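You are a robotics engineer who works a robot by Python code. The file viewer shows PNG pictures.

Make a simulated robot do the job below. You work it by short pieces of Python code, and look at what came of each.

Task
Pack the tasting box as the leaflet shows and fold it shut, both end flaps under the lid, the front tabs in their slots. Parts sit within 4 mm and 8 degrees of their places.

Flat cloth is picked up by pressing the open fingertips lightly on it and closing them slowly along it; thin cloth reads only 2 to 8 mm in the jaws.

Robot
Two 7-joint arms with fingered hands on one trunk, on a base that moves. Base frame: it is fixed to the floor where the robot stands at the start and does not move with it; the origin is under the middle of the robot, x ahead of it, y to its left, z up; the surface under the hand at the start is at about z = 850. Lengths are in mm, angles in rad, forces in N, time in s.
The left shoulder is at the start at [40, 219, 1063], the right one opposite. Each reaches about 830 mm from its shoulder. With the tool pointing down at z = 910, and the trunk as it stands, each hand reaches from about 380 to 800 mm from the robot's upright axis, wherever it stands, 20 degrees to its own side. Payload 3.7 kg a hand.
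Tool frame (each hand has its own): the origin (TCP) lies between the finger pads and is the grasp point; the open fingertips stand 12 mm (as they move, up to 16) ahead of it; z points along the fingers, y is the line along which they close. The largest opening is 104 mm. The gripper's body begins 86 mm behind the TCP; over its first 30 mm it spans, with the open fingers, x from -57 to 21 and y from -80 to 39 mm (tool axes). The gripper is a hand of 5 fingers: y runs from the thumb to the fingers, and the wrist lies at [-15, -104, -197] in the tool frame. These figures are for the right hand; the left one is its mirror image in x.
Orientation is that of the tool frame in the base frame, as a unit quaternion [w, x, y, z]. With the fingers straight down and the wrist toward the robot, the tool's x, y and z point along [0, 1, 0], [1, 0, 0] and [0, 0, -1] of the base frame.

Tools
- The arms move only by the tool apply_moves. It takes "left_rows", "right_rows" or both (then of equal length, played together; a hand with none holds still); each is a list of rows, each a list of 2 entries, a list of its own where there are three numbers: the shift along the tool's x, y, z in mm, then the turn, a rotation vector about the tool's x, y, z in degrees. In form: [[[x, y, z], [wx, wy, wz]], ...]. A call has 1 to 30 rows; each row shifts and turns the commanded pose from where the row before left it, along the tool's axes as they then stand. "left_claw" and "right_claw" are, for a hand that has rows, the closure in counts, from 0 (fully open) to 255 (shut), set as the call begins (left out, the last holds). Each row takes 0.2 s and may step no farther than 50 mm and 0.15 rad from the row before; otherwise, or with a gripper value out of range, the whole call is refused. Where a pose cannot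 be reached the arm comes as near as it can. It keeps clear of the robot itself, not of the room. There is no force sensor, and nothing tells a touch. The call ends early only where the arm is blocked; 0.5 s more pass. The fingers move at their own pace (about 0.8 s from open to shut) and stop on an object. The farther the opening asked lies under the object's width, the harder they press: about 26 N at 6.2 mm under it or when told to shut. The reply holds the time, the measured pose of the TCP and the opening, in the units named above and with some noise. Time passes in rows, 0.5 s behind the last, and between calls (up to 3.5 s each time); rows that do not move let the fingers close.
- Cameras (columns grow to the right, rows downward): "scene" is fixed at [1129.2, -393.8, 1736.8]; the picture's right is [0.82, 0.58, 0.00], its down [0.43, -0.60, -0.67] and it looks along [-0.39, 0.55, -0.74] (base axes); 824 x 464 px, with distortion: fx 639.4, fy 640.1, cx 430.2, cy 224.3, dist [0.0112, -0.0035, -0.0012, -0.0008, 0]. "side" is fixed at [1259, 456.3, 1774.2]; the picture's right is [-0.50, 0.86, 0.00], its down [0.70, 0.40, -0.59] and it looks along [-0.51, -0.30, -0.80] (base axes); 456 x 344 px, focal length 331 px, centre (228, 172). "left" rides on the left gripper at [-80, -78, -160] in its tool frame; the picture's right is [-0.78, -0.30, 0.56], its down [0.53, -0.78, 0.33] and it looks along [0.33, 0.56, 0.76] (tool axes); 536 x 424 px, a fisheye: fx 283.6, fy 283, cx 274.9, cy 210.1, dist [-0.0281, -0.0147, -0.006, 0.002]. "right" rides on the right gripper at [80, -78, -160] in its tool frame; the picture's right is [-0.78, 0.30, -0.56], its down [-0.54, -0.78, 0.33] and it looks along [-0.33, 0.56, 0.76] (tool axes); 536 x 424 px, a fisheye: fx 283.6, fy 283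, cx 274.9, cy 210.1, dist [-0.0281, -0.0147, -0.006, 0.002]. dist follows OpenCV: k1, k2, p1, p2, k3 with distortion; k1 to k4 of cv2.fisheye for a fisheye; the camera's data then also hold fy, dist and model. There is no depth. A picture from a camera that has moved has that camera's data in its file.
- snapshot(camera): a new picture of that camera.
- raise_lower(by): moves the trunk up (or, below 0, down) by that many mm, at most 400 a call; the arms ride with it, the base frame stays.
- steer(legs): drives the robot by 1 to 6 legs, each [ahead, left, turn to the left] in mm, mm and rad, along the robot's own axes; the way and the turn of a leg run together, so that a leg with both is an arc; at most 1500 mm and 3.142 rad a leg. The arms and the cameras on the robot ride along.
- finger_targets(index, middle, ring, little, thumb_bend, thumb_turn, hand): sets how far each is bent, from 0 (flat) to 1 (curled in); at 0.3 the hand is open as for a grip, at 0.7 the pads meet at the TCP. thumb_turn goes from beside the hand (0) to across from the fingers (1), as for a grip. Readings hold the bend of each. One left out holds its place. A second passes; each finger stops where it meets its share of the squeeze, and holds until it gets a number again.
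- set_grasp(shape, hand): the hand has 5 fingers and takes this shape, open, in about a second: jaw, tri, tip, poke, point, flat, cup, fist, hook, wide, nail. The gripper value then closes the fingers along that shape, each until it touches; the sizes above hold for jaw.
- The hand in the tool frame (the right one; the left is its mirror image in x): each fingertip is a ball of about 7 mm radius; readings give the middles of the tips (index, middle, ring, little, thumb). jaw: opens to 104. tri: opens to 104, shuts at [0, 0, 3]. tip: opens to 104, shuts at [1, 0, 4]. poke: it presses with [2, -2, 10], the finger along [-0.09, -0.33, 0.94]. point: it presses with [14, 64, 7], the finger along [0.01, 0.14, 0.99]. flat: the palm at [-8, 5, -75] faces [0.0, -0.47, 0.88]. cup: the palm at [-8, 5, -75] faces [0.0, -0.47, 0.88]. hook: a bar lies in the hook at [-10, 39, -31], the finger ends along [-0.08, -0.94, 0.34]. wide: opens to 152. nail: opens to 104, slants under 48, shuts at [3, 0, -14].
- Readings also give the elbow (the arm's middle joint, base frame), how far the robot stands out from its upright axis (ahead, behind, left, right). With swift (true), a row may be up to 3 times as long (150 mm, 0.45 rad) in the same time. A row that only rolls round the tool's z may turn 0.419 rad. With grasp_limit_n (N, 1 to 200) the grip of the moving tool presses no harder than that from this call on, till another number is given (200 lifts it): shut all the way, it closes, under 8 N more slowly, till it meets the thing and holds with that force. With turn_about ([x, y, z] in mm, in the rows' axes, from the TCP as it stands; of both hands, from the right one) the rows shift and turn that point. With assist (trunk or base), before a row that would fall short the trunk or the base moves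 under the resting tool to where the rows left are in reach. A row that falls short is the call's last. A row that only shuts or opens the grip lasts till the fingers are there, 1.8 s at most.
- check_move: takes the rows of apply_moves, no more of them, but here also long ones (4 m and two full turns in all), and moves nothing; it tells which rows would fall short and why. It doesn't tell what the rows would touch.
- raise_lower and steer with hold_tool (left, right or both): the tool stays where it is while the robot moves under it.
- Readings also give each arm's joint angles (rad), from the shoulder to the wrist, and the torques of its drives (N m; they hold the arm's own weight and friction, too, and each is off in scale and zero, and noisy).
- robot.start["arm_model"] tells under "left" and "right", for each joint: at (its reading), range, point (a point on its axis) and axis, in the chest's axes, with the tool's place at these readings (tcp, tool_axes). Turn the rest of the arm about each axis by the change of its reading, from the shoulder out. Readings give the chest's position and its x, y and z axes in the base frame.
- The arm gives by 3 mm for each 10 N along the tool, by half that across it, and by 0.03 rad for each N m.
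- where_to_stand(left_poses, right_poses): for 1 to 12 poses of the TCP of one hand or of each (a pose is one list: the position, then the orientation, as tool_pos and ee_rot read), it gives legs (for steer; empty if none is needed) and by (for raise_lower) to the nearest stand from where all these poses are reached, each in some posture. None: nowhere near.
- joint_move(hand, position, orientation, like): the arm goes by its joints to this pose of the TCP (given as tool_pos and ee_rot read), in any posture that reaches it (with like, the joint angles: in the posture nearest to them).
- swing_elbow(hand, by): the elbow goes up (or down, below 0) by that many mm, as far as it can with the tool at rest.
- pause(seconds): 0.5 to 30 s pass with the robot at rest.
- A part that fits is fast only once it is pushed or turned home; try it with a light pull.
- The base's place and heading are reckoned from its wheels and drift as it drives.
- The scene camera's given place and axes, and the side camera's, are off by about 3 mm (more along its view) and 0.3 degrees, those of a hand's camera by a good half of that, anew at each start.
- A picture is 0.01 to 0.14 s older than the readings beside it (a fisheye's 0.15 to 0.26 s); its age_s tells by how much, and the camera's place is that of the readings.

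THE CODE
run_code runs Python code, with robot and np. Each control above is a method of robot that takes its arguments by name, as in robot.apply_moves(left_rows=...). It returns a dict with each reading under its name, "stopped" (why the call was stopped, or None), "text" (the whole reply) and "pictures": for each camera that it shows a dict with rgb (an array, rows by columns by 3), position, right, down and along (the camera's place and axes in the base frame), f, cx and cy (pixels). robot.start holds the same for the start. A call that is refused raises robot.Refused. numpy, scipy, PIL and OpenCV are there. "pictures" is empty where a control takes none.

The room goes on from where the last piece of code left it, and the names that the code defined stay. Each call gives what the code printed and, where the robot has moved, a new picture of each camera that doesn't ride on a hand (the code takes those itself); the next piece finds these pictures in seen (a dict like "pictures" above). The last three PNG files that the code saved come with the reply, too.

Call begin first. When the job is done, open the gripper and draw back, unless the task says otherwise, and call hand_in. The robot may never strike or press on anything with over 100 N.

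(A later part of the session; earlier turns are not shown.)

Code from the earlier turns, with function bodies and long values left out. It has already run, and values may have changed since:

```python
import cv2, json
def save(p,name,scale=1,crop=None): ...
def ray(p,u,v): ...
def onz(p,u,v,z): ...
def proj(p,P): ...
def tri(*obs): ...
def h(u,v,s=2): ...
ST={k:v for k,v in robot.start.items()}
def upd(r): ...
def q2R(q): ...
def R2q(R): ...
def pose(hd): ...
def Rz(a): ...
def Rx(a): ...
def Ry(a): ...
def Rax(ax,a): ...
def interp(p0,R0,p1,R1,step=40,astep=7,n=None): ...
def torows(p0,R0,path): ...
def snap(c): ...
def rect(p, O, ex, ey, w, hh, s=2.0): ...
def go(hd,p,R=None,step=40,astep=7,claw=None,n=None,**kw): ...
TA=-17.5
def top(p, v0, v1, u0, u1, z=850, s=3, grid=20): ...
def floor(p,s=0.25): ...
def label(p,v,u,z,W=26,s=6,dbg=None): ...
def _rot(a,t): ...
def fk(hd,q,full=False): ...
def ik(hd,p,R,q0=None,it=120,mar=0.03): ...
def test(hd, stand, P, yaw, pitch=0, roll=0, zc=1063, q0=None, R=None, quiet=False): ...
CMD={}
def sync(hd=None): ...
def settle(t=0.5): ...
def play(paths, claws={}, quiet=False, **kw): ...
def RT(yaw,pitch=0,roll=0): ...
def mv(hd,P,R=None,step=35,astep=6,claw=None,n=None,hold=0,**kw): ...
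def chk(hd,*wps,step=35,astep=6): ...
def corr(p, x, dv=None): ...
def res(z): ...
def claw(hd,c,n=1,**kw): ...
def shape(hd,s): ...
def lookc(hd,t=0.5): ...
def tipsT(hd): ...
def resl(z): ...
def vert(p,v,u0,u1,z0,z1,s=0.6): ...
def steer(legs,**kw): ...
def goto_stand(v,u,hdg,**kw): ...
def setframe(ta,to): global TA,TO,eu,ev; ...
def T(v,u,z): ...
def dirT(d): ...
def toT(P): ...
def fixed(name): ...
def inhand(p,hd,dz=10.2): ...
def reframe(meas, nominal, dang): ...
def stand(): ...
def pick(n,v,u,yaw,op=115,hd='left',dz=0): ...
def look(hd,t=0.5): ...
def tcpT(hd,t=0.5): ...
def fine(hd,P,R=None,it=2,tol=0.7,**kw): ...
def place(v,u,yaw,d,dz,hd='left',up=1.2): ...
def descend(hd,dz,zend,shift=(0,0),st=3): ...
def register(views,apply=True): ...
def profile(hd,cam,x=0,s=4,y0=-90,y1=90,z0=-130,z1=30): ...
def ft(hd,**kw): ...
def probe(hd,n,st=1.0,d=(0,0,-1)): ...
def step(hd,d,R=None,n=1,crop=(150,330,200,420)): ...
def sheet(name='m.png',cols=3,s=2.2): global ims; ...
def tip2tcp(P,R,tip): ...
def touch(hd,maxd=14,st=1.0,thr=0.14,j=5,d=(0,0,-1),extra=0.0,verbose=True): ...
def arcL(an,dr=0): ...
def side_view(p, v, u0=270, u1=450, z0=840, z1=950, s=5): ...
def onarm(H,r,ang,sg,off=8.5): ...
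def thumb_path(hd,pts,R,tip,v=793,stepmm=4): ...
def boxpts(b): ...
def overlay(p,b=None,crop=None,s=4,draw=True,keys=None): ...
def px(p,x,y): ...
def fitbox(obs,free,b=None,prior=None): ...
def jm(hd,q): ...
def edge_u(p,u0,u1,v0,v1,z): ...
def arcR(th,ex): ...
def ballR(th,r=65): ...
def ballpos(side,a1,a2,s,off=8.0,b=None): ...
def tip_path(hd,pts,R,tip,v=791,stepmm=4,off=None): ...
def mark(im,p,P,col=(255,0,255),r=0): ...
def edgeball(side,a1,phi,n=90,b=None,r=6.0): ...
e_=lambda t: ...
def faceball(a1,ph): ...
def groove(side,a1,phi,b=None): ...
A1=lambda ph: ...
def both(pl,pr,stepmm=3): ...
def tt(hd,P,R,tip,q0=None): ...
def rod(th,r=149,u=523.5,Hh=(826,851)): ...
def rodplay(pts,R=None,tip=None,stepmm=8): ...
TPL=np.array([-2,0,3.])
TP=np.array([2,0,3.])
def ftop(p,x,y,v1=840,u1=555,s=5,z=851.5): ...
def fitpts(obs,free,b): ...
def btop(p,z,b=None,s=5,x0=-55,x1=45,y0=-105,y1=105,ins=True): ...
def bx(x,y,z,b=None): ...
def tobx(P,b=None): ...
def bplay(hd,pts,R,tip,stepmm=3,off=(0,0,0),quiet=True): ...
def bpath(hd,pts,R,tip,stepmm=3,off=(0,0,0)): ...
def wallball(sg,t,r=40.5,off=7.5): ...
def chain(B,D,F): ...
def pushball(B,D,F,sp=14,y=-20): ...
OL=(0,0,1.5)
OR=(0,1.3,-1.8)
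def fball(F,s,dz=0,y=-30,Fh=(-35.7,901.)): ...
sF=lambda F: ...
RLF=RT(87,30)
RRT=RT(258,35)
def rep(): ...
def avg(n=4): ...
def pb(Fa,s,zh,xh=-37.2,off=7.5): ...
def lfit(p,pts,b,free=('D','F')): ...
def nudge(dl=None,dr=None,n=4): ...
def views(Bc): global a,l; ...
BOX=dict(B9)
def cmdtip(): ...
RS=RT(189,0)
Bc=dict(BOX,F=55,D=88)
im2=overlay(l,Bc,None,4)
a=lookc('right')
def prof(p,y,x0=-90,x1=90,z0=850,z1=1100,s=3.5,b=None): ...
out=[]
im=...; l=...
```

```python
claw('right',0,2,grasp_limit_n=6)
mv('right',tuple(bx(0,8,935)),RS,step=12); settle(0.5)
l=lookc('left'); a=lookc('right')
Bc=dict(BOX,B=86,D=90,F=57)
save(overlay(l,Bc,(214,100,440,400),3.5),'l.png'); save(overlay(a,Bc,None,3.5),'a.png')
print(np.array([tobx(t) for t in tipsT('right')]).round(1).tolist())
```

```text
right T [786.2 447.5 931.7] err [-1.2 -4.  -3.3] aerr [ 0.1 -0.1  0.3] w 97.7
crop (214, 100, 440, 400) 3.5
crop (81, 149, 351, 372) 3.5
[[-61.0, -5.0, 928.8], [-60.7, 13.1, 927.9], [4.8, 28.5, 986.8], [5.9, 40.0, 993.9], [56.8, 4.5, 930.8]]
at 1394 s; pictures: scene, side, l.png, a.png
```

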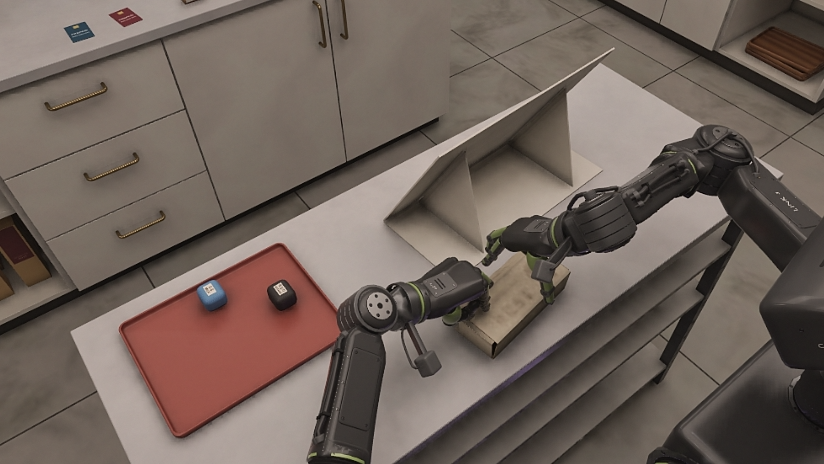

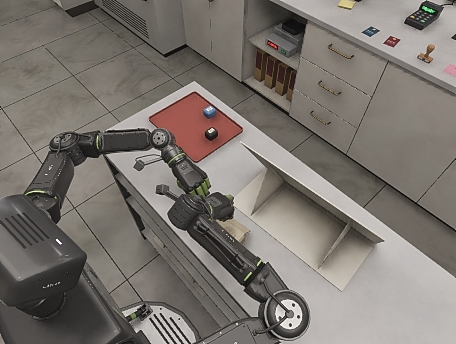

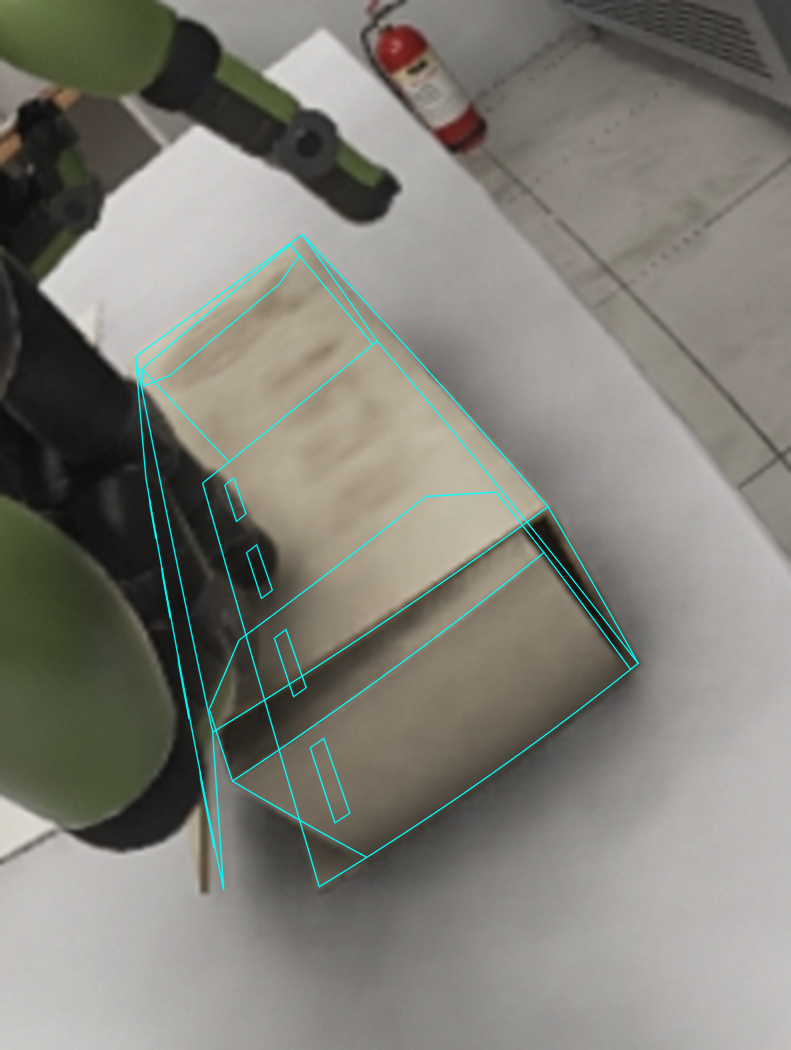

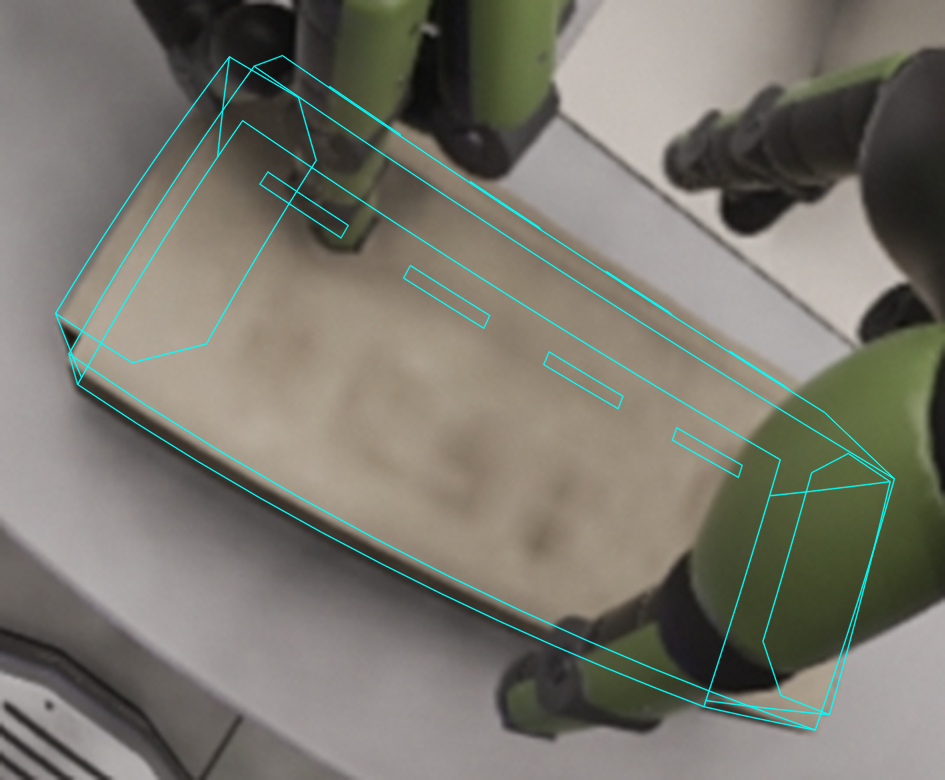

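```python
def rtips(): print('R',np.array([tobx(t) for t in tipsT('right')])[[0,1,4]].round(1).tolist(),ST['right_gripper_width'],np.round(ST['right_joint torques'],2))
mv('right',tuple(bx(1.5,8,905)),RS,step=8); mv('right',tuple(bx(1.5,8,885.5)),RS,step=3); settle(0.5); rtips()
l1=lookc('left'); a1=lookc('right')
claw('right',45,3); settle(0.5); rtips()
l=lookc('left'); a=lookc('right')
Bc=dict(BOX,B=87,D=91,F=68)
save(np.hstack([overlay(l1,Bc,(214,100,440,400),3),overlay(l,Bc,(214,100,440,400),3)]),'l.png'); save(overlay(a,Bc,None,3),'a.png')
```

```text
right T [788.4 450.1 901.3] err [-0.5 -1.6 -3.7] aerr [ 0.1 -0.1  0.2] w 97.7
right T [788.3 448.  883.7] err [-0.6 -3.8 -1.8] aerr [ 0.2 -0.1  0.1] w 97.7
R [[-58.9, -4.9, 880.6], [-58.5, 13.2, 879.8], [58.9, 4.4, 882.6]] 97.7 [12.28 -2.66 10.76  2.8  -0.82  0.28  0.22]
R [[-51.2, -5.4, 879.8], [-52.2, 13.1, 880.7], [46.0, 4.0, 880.5]] 85.6 [12.18 -1.9  10.2   3.11 -0.82  0.22  0.24]
crop (214, 100, 440, 400) 3
crop (214, 100, 440, 400) 3
crop (81, 112, 388, 370) 3
at 1404 s; pictures: scene, side, l.png, a.png
```

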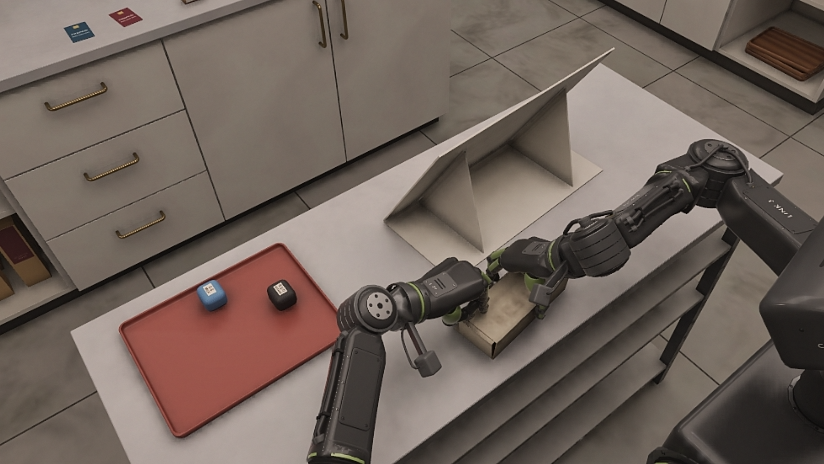

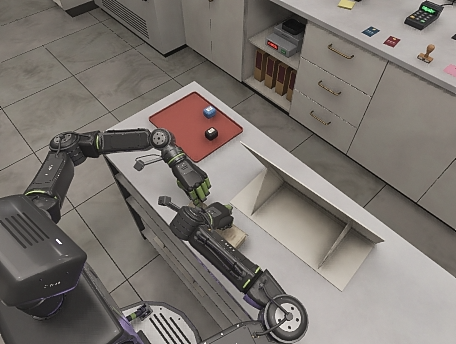

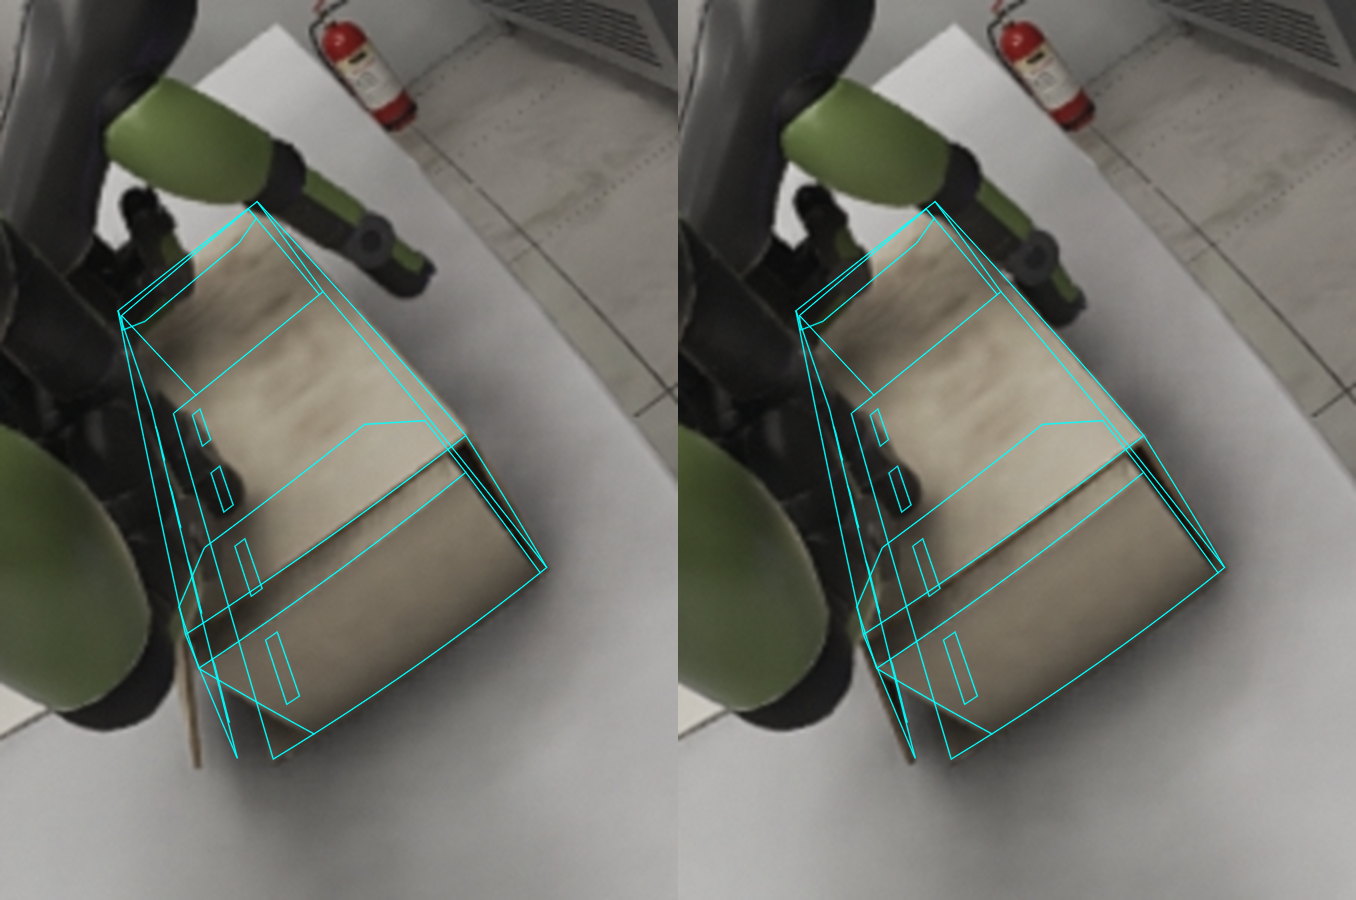

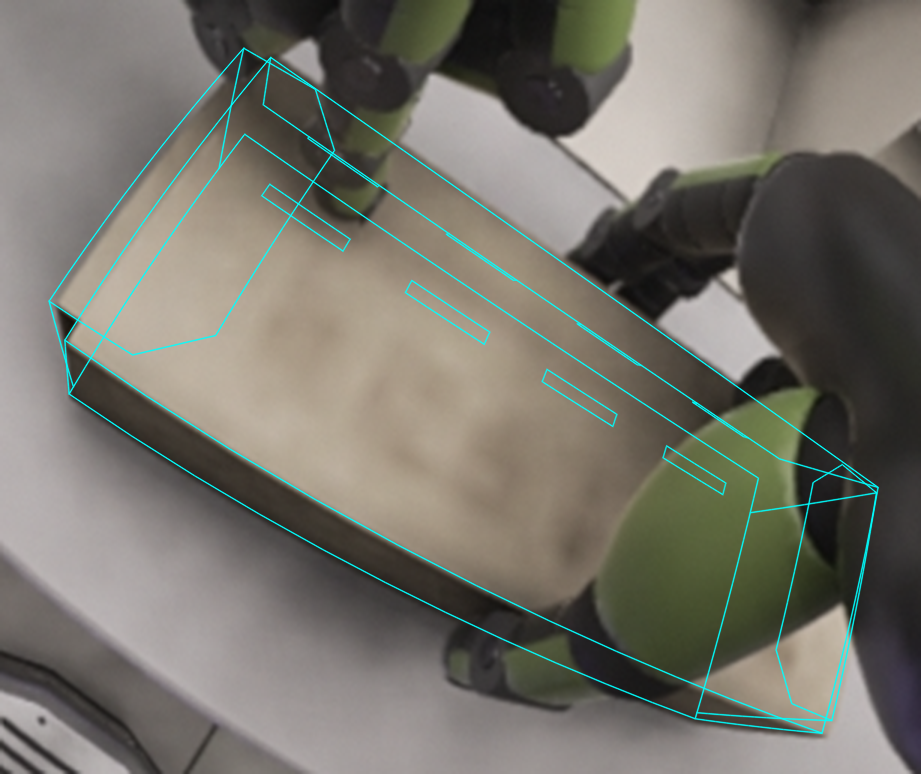

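```python
bplay('left',[(-12,-68,918),(-25,-90,935)],RLF,TPL,4,OL)
for R_,P in[(RT(64,38),(735,318,885)),(RT(60,42),(738,312,880))]: tt('left',P,R_,(0,0,0))
RV=RT(64,38); PV=(735,318,888)
chk('left',((735,325,930),RT(72,32)),(PV,RV))
mv('left',(735,322,930),RT(72,32),step=15,astep=4); mv('left',PV,RV,step=10,astep=3); settle(0.5)
def fview(Bc,name='l.png',s=4,crop=None):
    global l
    l=lookc('left')
    im=overlay(l,Bc,crop,s,draw=False); im2=overlay(l,Bc,crop,s); save(np.hstack([im,im2]),name)
fview(dict(BOX,B=87,D=91,F=67)); save(l,'lf.png',2); rtips(); print(tobx(toT(np.array(l['position']))).round())
```

```text
left (735, 318, 885) OK [ 1.15  0.54 -0.92  0.91  2.35 -1.81 -1.54] mg 0.2 wrist [632. 142. 976.] cam [737. 139. 963.]
left (738, 312, 880) OK [ 1.16  0.48 -0.92  0.77  2.38 -1.93 -1.62] mg 0.07 wrist [620. 138. 957.] cam [725. 129. 947.]
every row is in reach
left T [736.7 319.8 929.4] err [ 1.7 -2.2 -0.6] aerr [0.2 0.1 0.1] w 0.0
left T [738.1 319.  887.5] err [ 3.1  1.  -0.5] aerr [ 0.3 -0.2  0. ] w 0.0
crop (219, 137, 391, 281) 4
crop (219, 137, 391, 281) 4
R [[-51.5, -5.1, 879.7], [-52.6, 13.4, 880.6], [45.7, 4.2, 880.4]] 85.2 [12.41 -2.04 10.78  2.75 -0.89  0.2   0.3 ]
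[ -96. -292.  964.]
at 1411 s; pictures: scene, side, l.png, lf.png
```

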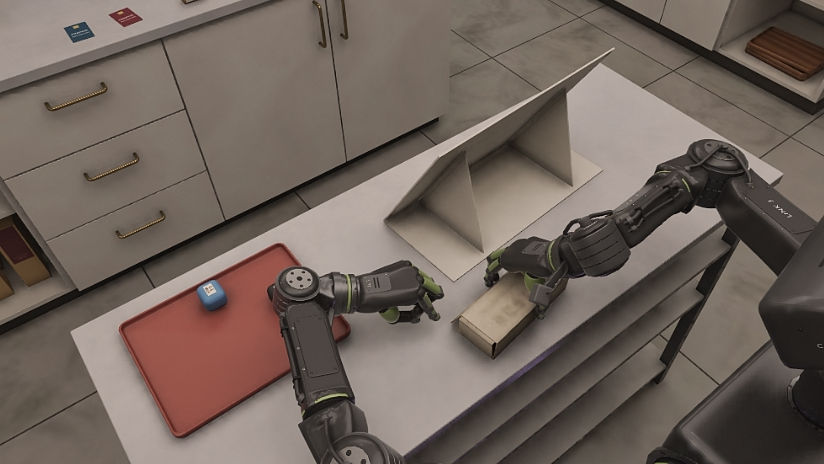

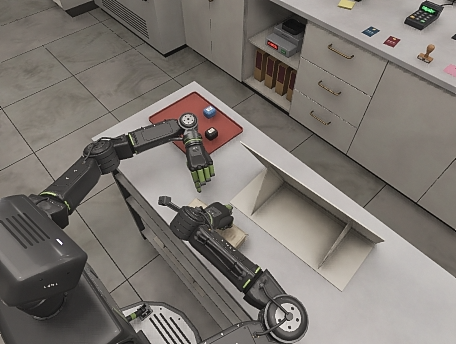

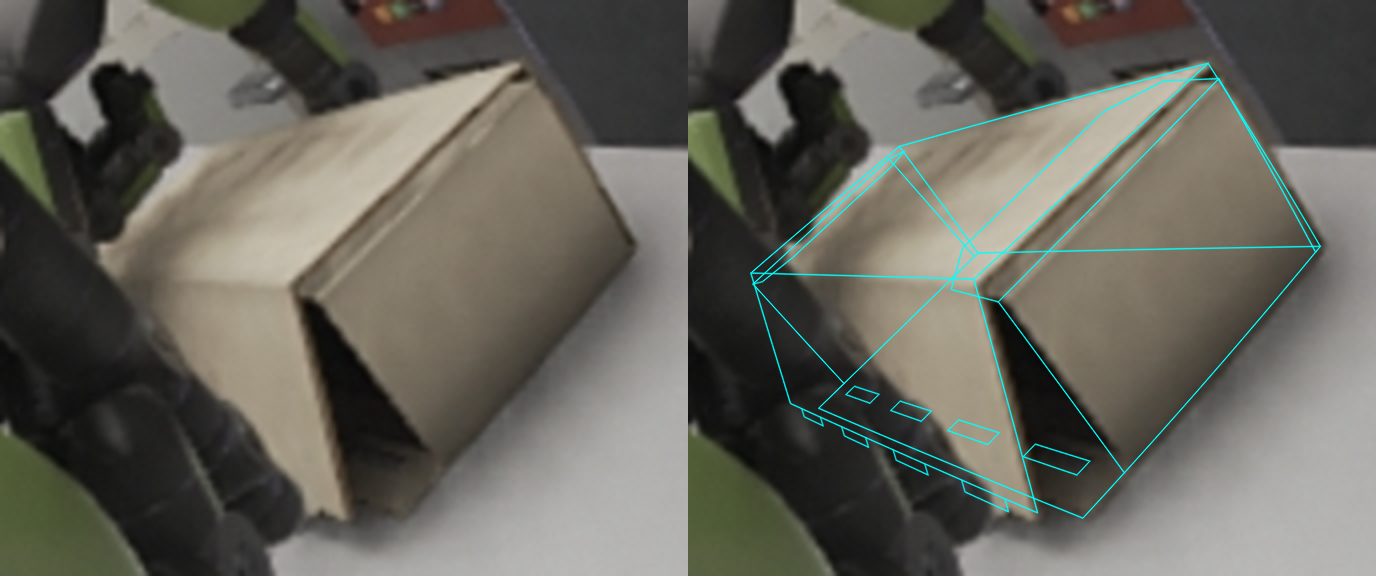

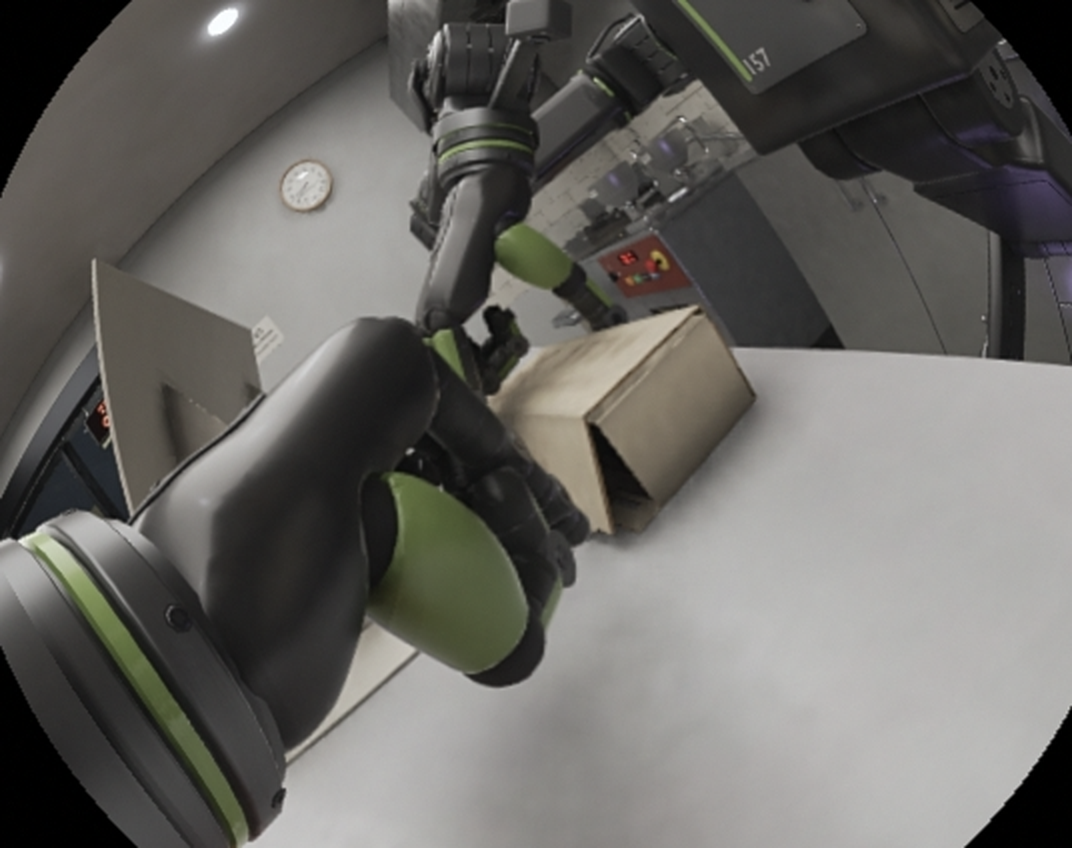

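```python
RV=RT(66,28); PV=(708,322,905)
chk('left',(PV,RV)); mv('left',PV,RV,step=10,astep=3); settle(0.5)
Bc=dict(BOX,B=87,D=91,F=67)
fview(Bc,'l0.png'); crop=l['crop'][0]
# tilt about the thumb's contact: fingers rise
RS2=RT(189,1.8)
piv=np.array([0,-45,3.]); p0,R0=CMD['right']; p1=p0+R0@piv-RS2@piv
print(tobx(toT(p1+RS2@np.array([0,50,3.])))-tobx(toT(p0+R0@np.array([0,50,3.]))))
play({'right':interp(p0,R0,p1,RS2,1,0.4)},quiet=True); settle(0.5); rtips()
fview(Bc,'l1.png',crop=crop)
claw('right',62,3); settle(0.5); rtips()
fview(dict(BOX,B=89,D=88,F=80),'l2.png',crop=crop)
```

```text
every row is in reach
left T [710.3 321.6 903.8] err [ 2.3 -0.4 -1.2] aerr [-0.1  0.1  0. ] w 0.0
crop (230, 120, 415, 262) 4
crop (230, 120, 415, 262) 4
[ 0.05 -0.    2.98]
R [[-51.6, -2.8, 881.6], [-51.2, 15.3, 881.8], [46.9, 6.2, 879.3]] 85.2 [12.55 -2.39 10.98  3.05 -0.91  0.18  0.24]
crop (230, 120, 415, 262) 4
crop (230, 120, 415, 262) 4
R [[-46.8, -2.7, 884.5], [-47.5, 15.3, 882.9], [46.1, 6.3, 881.6]] 76.0 [12.25 -2.5  11.13  3.31 -1.04  0.31  0.34]
crop (230, 120, 415, 262) 4
crop (230, 120, 415, 262) 4
at 1418 s; pictures: scene, side, l0.png, l1.png, l2.png
```

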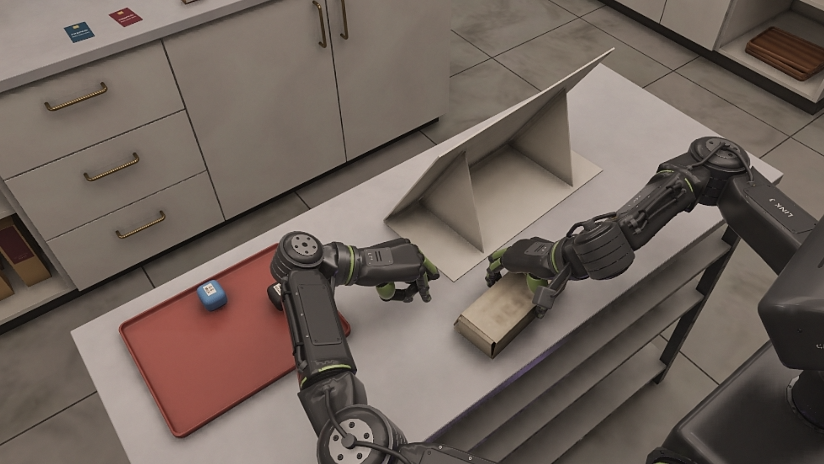

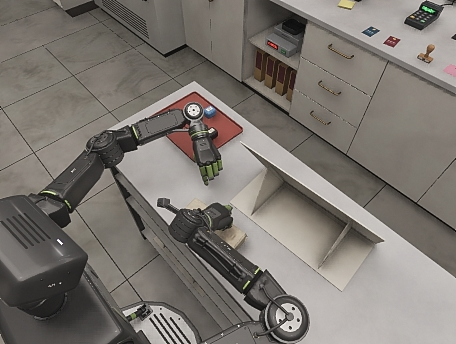

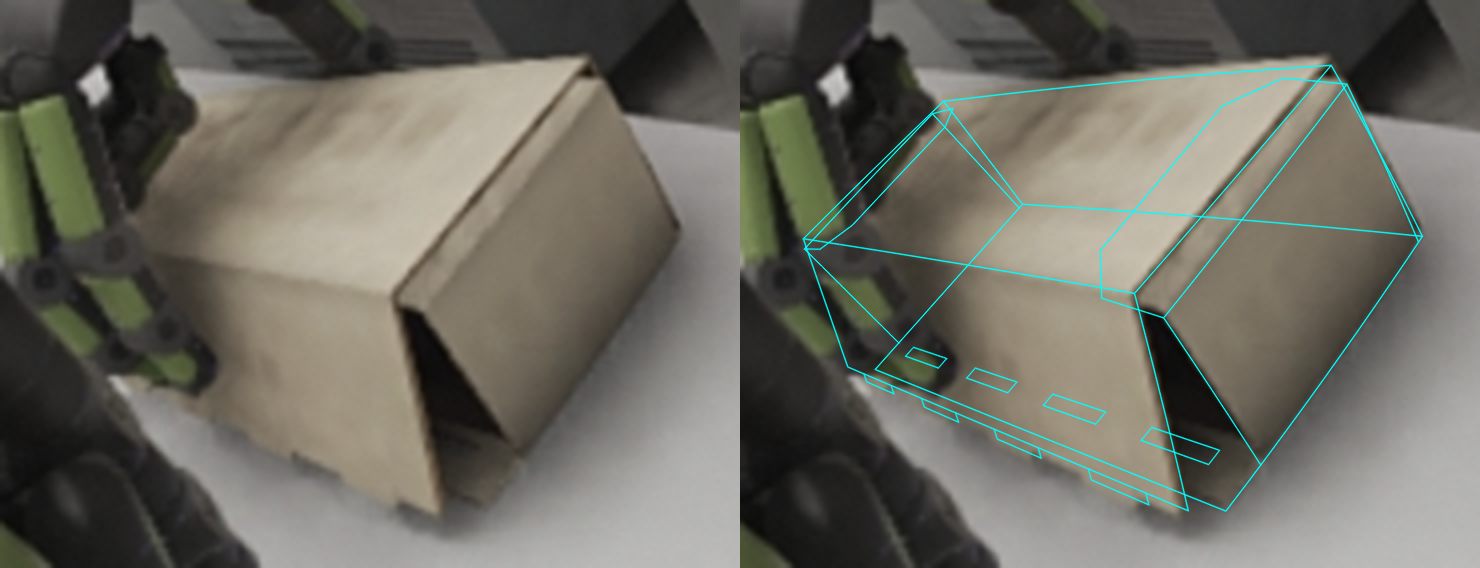

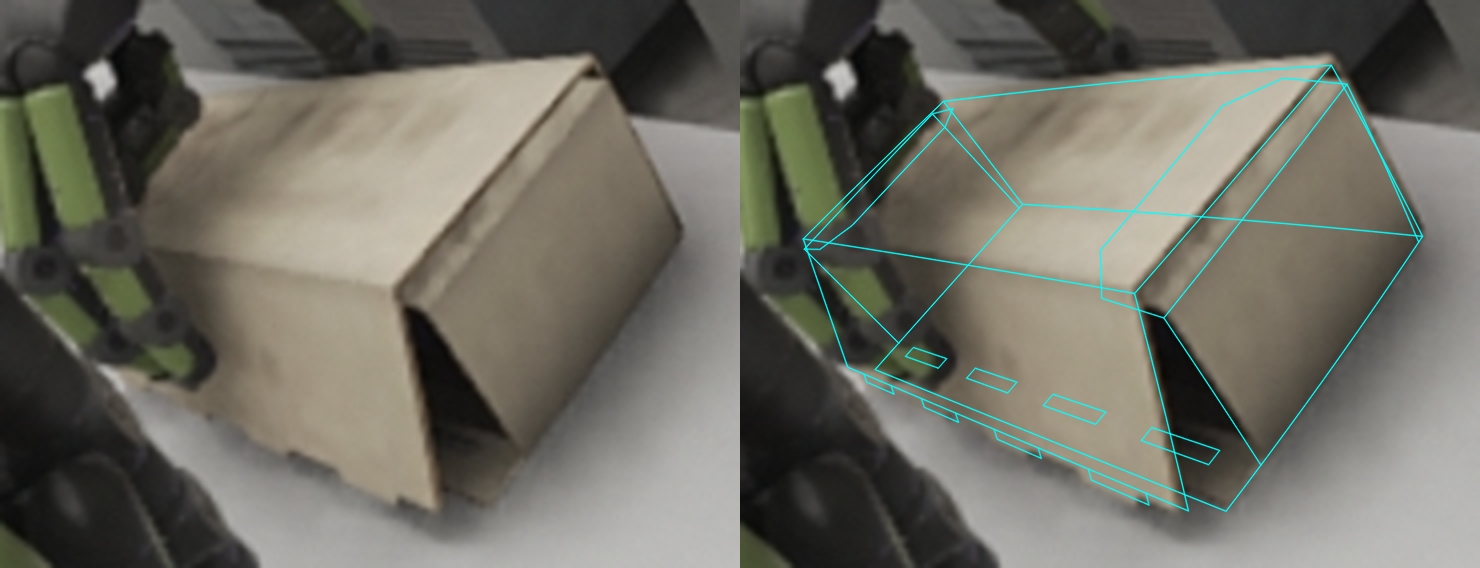

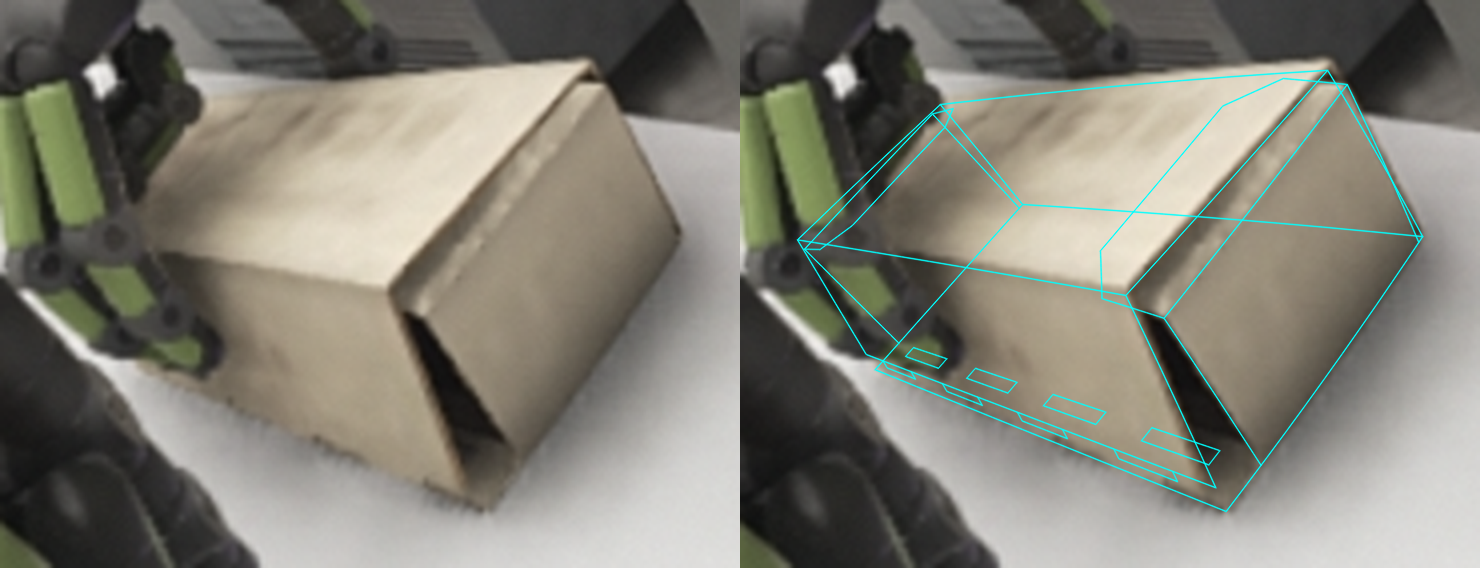

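```python
claw('right',74,3); settle(0.5); rtips()
fview(dict(BOX,B=90,D=87,F=89),'l2.png',s=6,crop=(270,130,410,262))
a=lookc('right'); save(overlay(a,dict(BOX,B=90,D=87,F=89),None,3),'a.png')
```

```text
R [[-45.3, -3.0, 882.9], [-46.1, 14.4, 883.3], [42.3, 6.4, 881.8]] 74.2 [12.55 -2.29 11.51  3.19 -1.    0.28  0.29]
crop (270, 130, 410, 262) 6
crop (270, 130, 410, 262) 6
crop (83, 111, 388, 365) 3
at 1421 s; pictures: scene, side, l2.png, a.png
```

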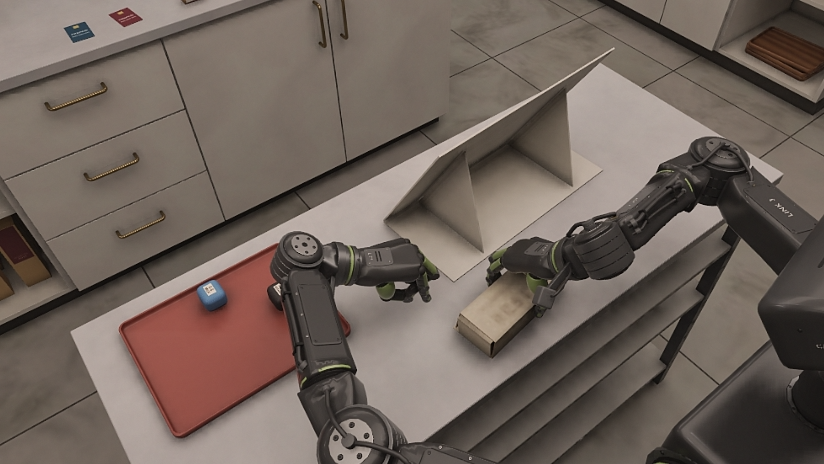

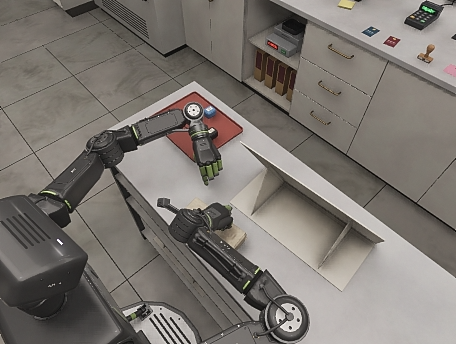

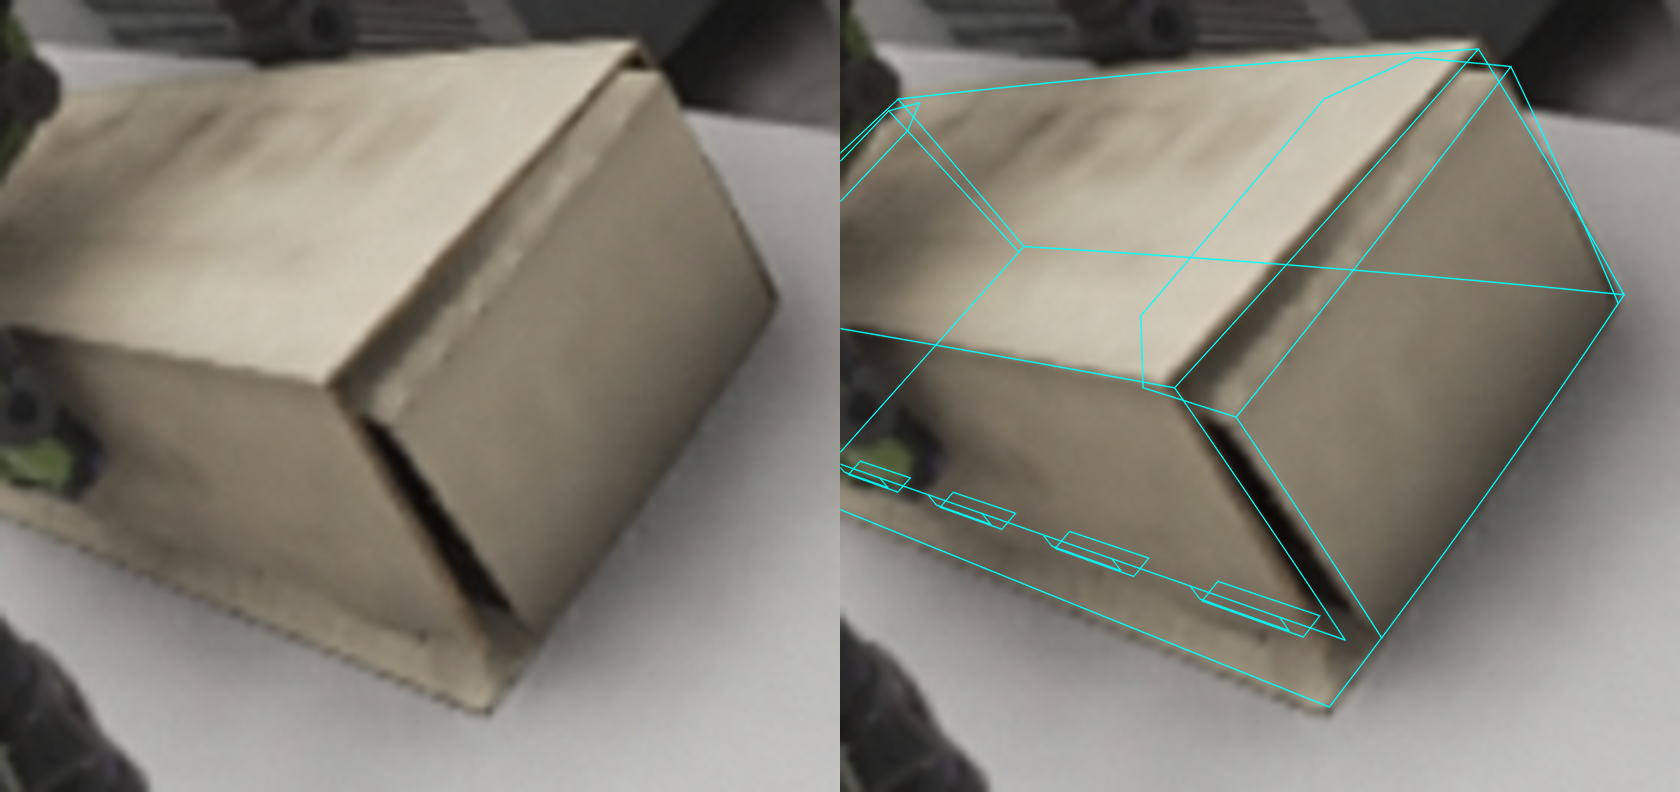

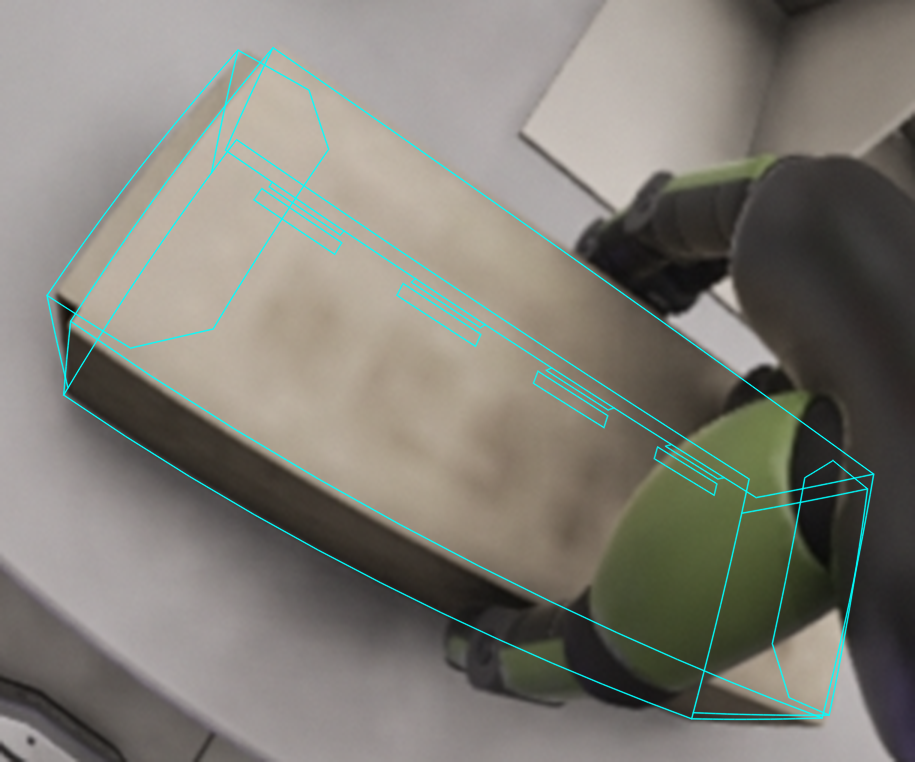

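```python
Bc=dict(BOX,B=90,D=87,F=86)
obs=[(l,'fL',488,713),(l,'bL',777,298),(l,'BL',637,41),(l,'DL',329,387),(l,'FL',489,648),(l,'L0f',535,635),(l,'L1f',388,427)]
B10=fitbox(obs,['v','u','B','D','F','L1'],Bc); print(chain(B10['B'],B10['D'],B10['F']))
claw('right',82,3); settle(0.5); rtips()
fview(dict(B10,F=B10['F']+7),'l2.png',s=6,crop=(270,130,410,262))
```

```text
{'v': 787.7, 'u': 444.0, 'yaw': 9.0, 'L1': 81.9, 'L2': 90, 'R1': 84.5, 'R2': 91, 'B': 88.7, 'D': 88.1, 'F': 86.1} res [-0.9 -0.4  0.2 -0.  -0.1  1.1  0.4 -0.6  0.2  0.2 -0.   1.   0.3 -0.9]
(array([ 37.43, 900.99]), array([-34.45, 905.01]), array([-40.82, 853.9 ]))
R [[-44.6, -2.4, 882.3], [-43.9, 14.4, 883.4], [43.1, 6.1, 881.3]] 70.7 [12.54 -2.28 11.25  2.92 -1.08  0.28  0.29]
crop (270, 130, 410, 262) 6
crop (270, 130, 410, 262) 6
at 1423 s; pictures: scene, side, l2.png
```

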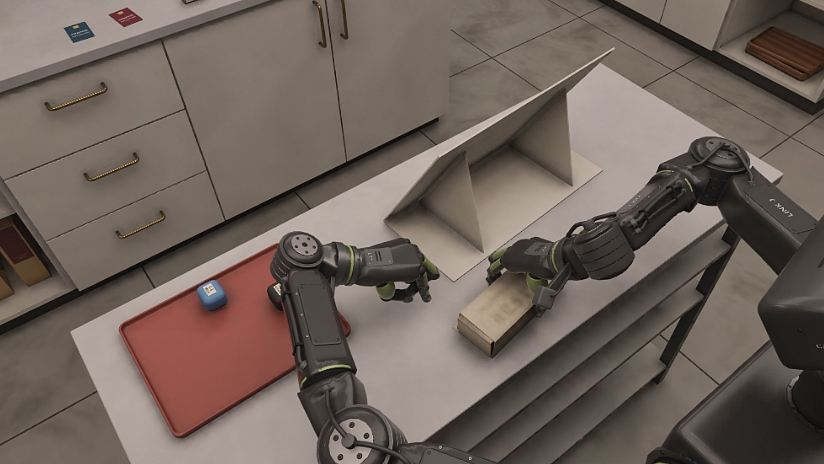

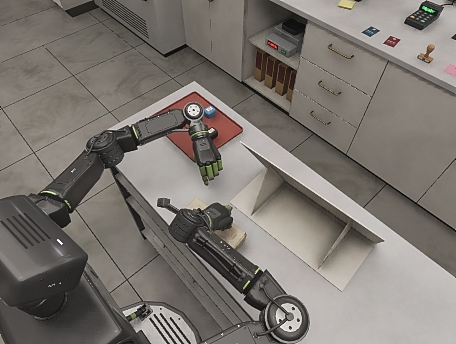

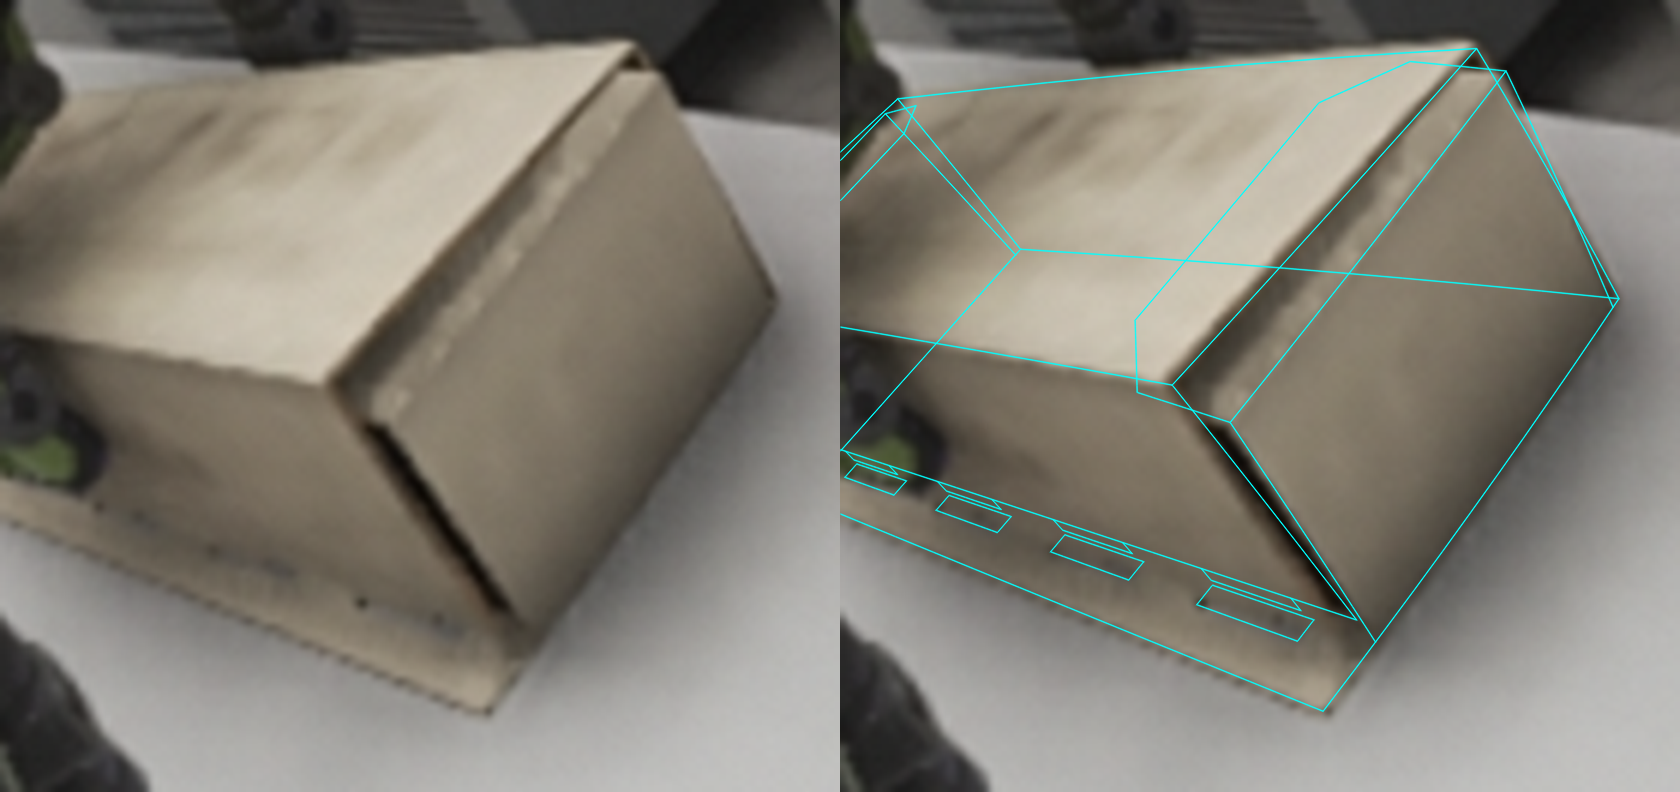

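```python
def tilt(pit,n=8):
    R1=RT(189,pit); p0,R0=CMD['right']; p1=p0+R0@piv-R1@piv
    play({'right':interp(p0,R0,p1,R1,1,0.4)},quiet=True); settle(0.5); rtips()
tilt(0.0)
fview(dict(B10,D=90,F=90),'l1.png',s=6,crop=(270,130,410,262))
tilt(-2.2)
fview(dict(B10,D=91,F=89),'l2.png',s=6,crop=(270,130,410,262))
```

```text
R [[-43.9, -2.3, 879.2], [-43.7, 14.9, 880.1], [43.8, 6.2, 880.8]] 70.5 [12.31 -2.92 10.75  2.9  -0.89  0.4   0.28]
crop (270, 130, 410, 262) 6
crop (270, 130, 410, 262) 6
R [[-43.8, -4.1, 879.2], [-45.0, 13.8, 878.1], [42.5, 5.0, 881.9]] 70.5 [12.88 -2.33 10.75  2.85 -0.98  0.24  0.29]
crop (270, 130, 410, 262) 6
crop (270, 130, 410, 262) 6
at 1428 s; pictures: scene, side, l1.png, l2.png
```

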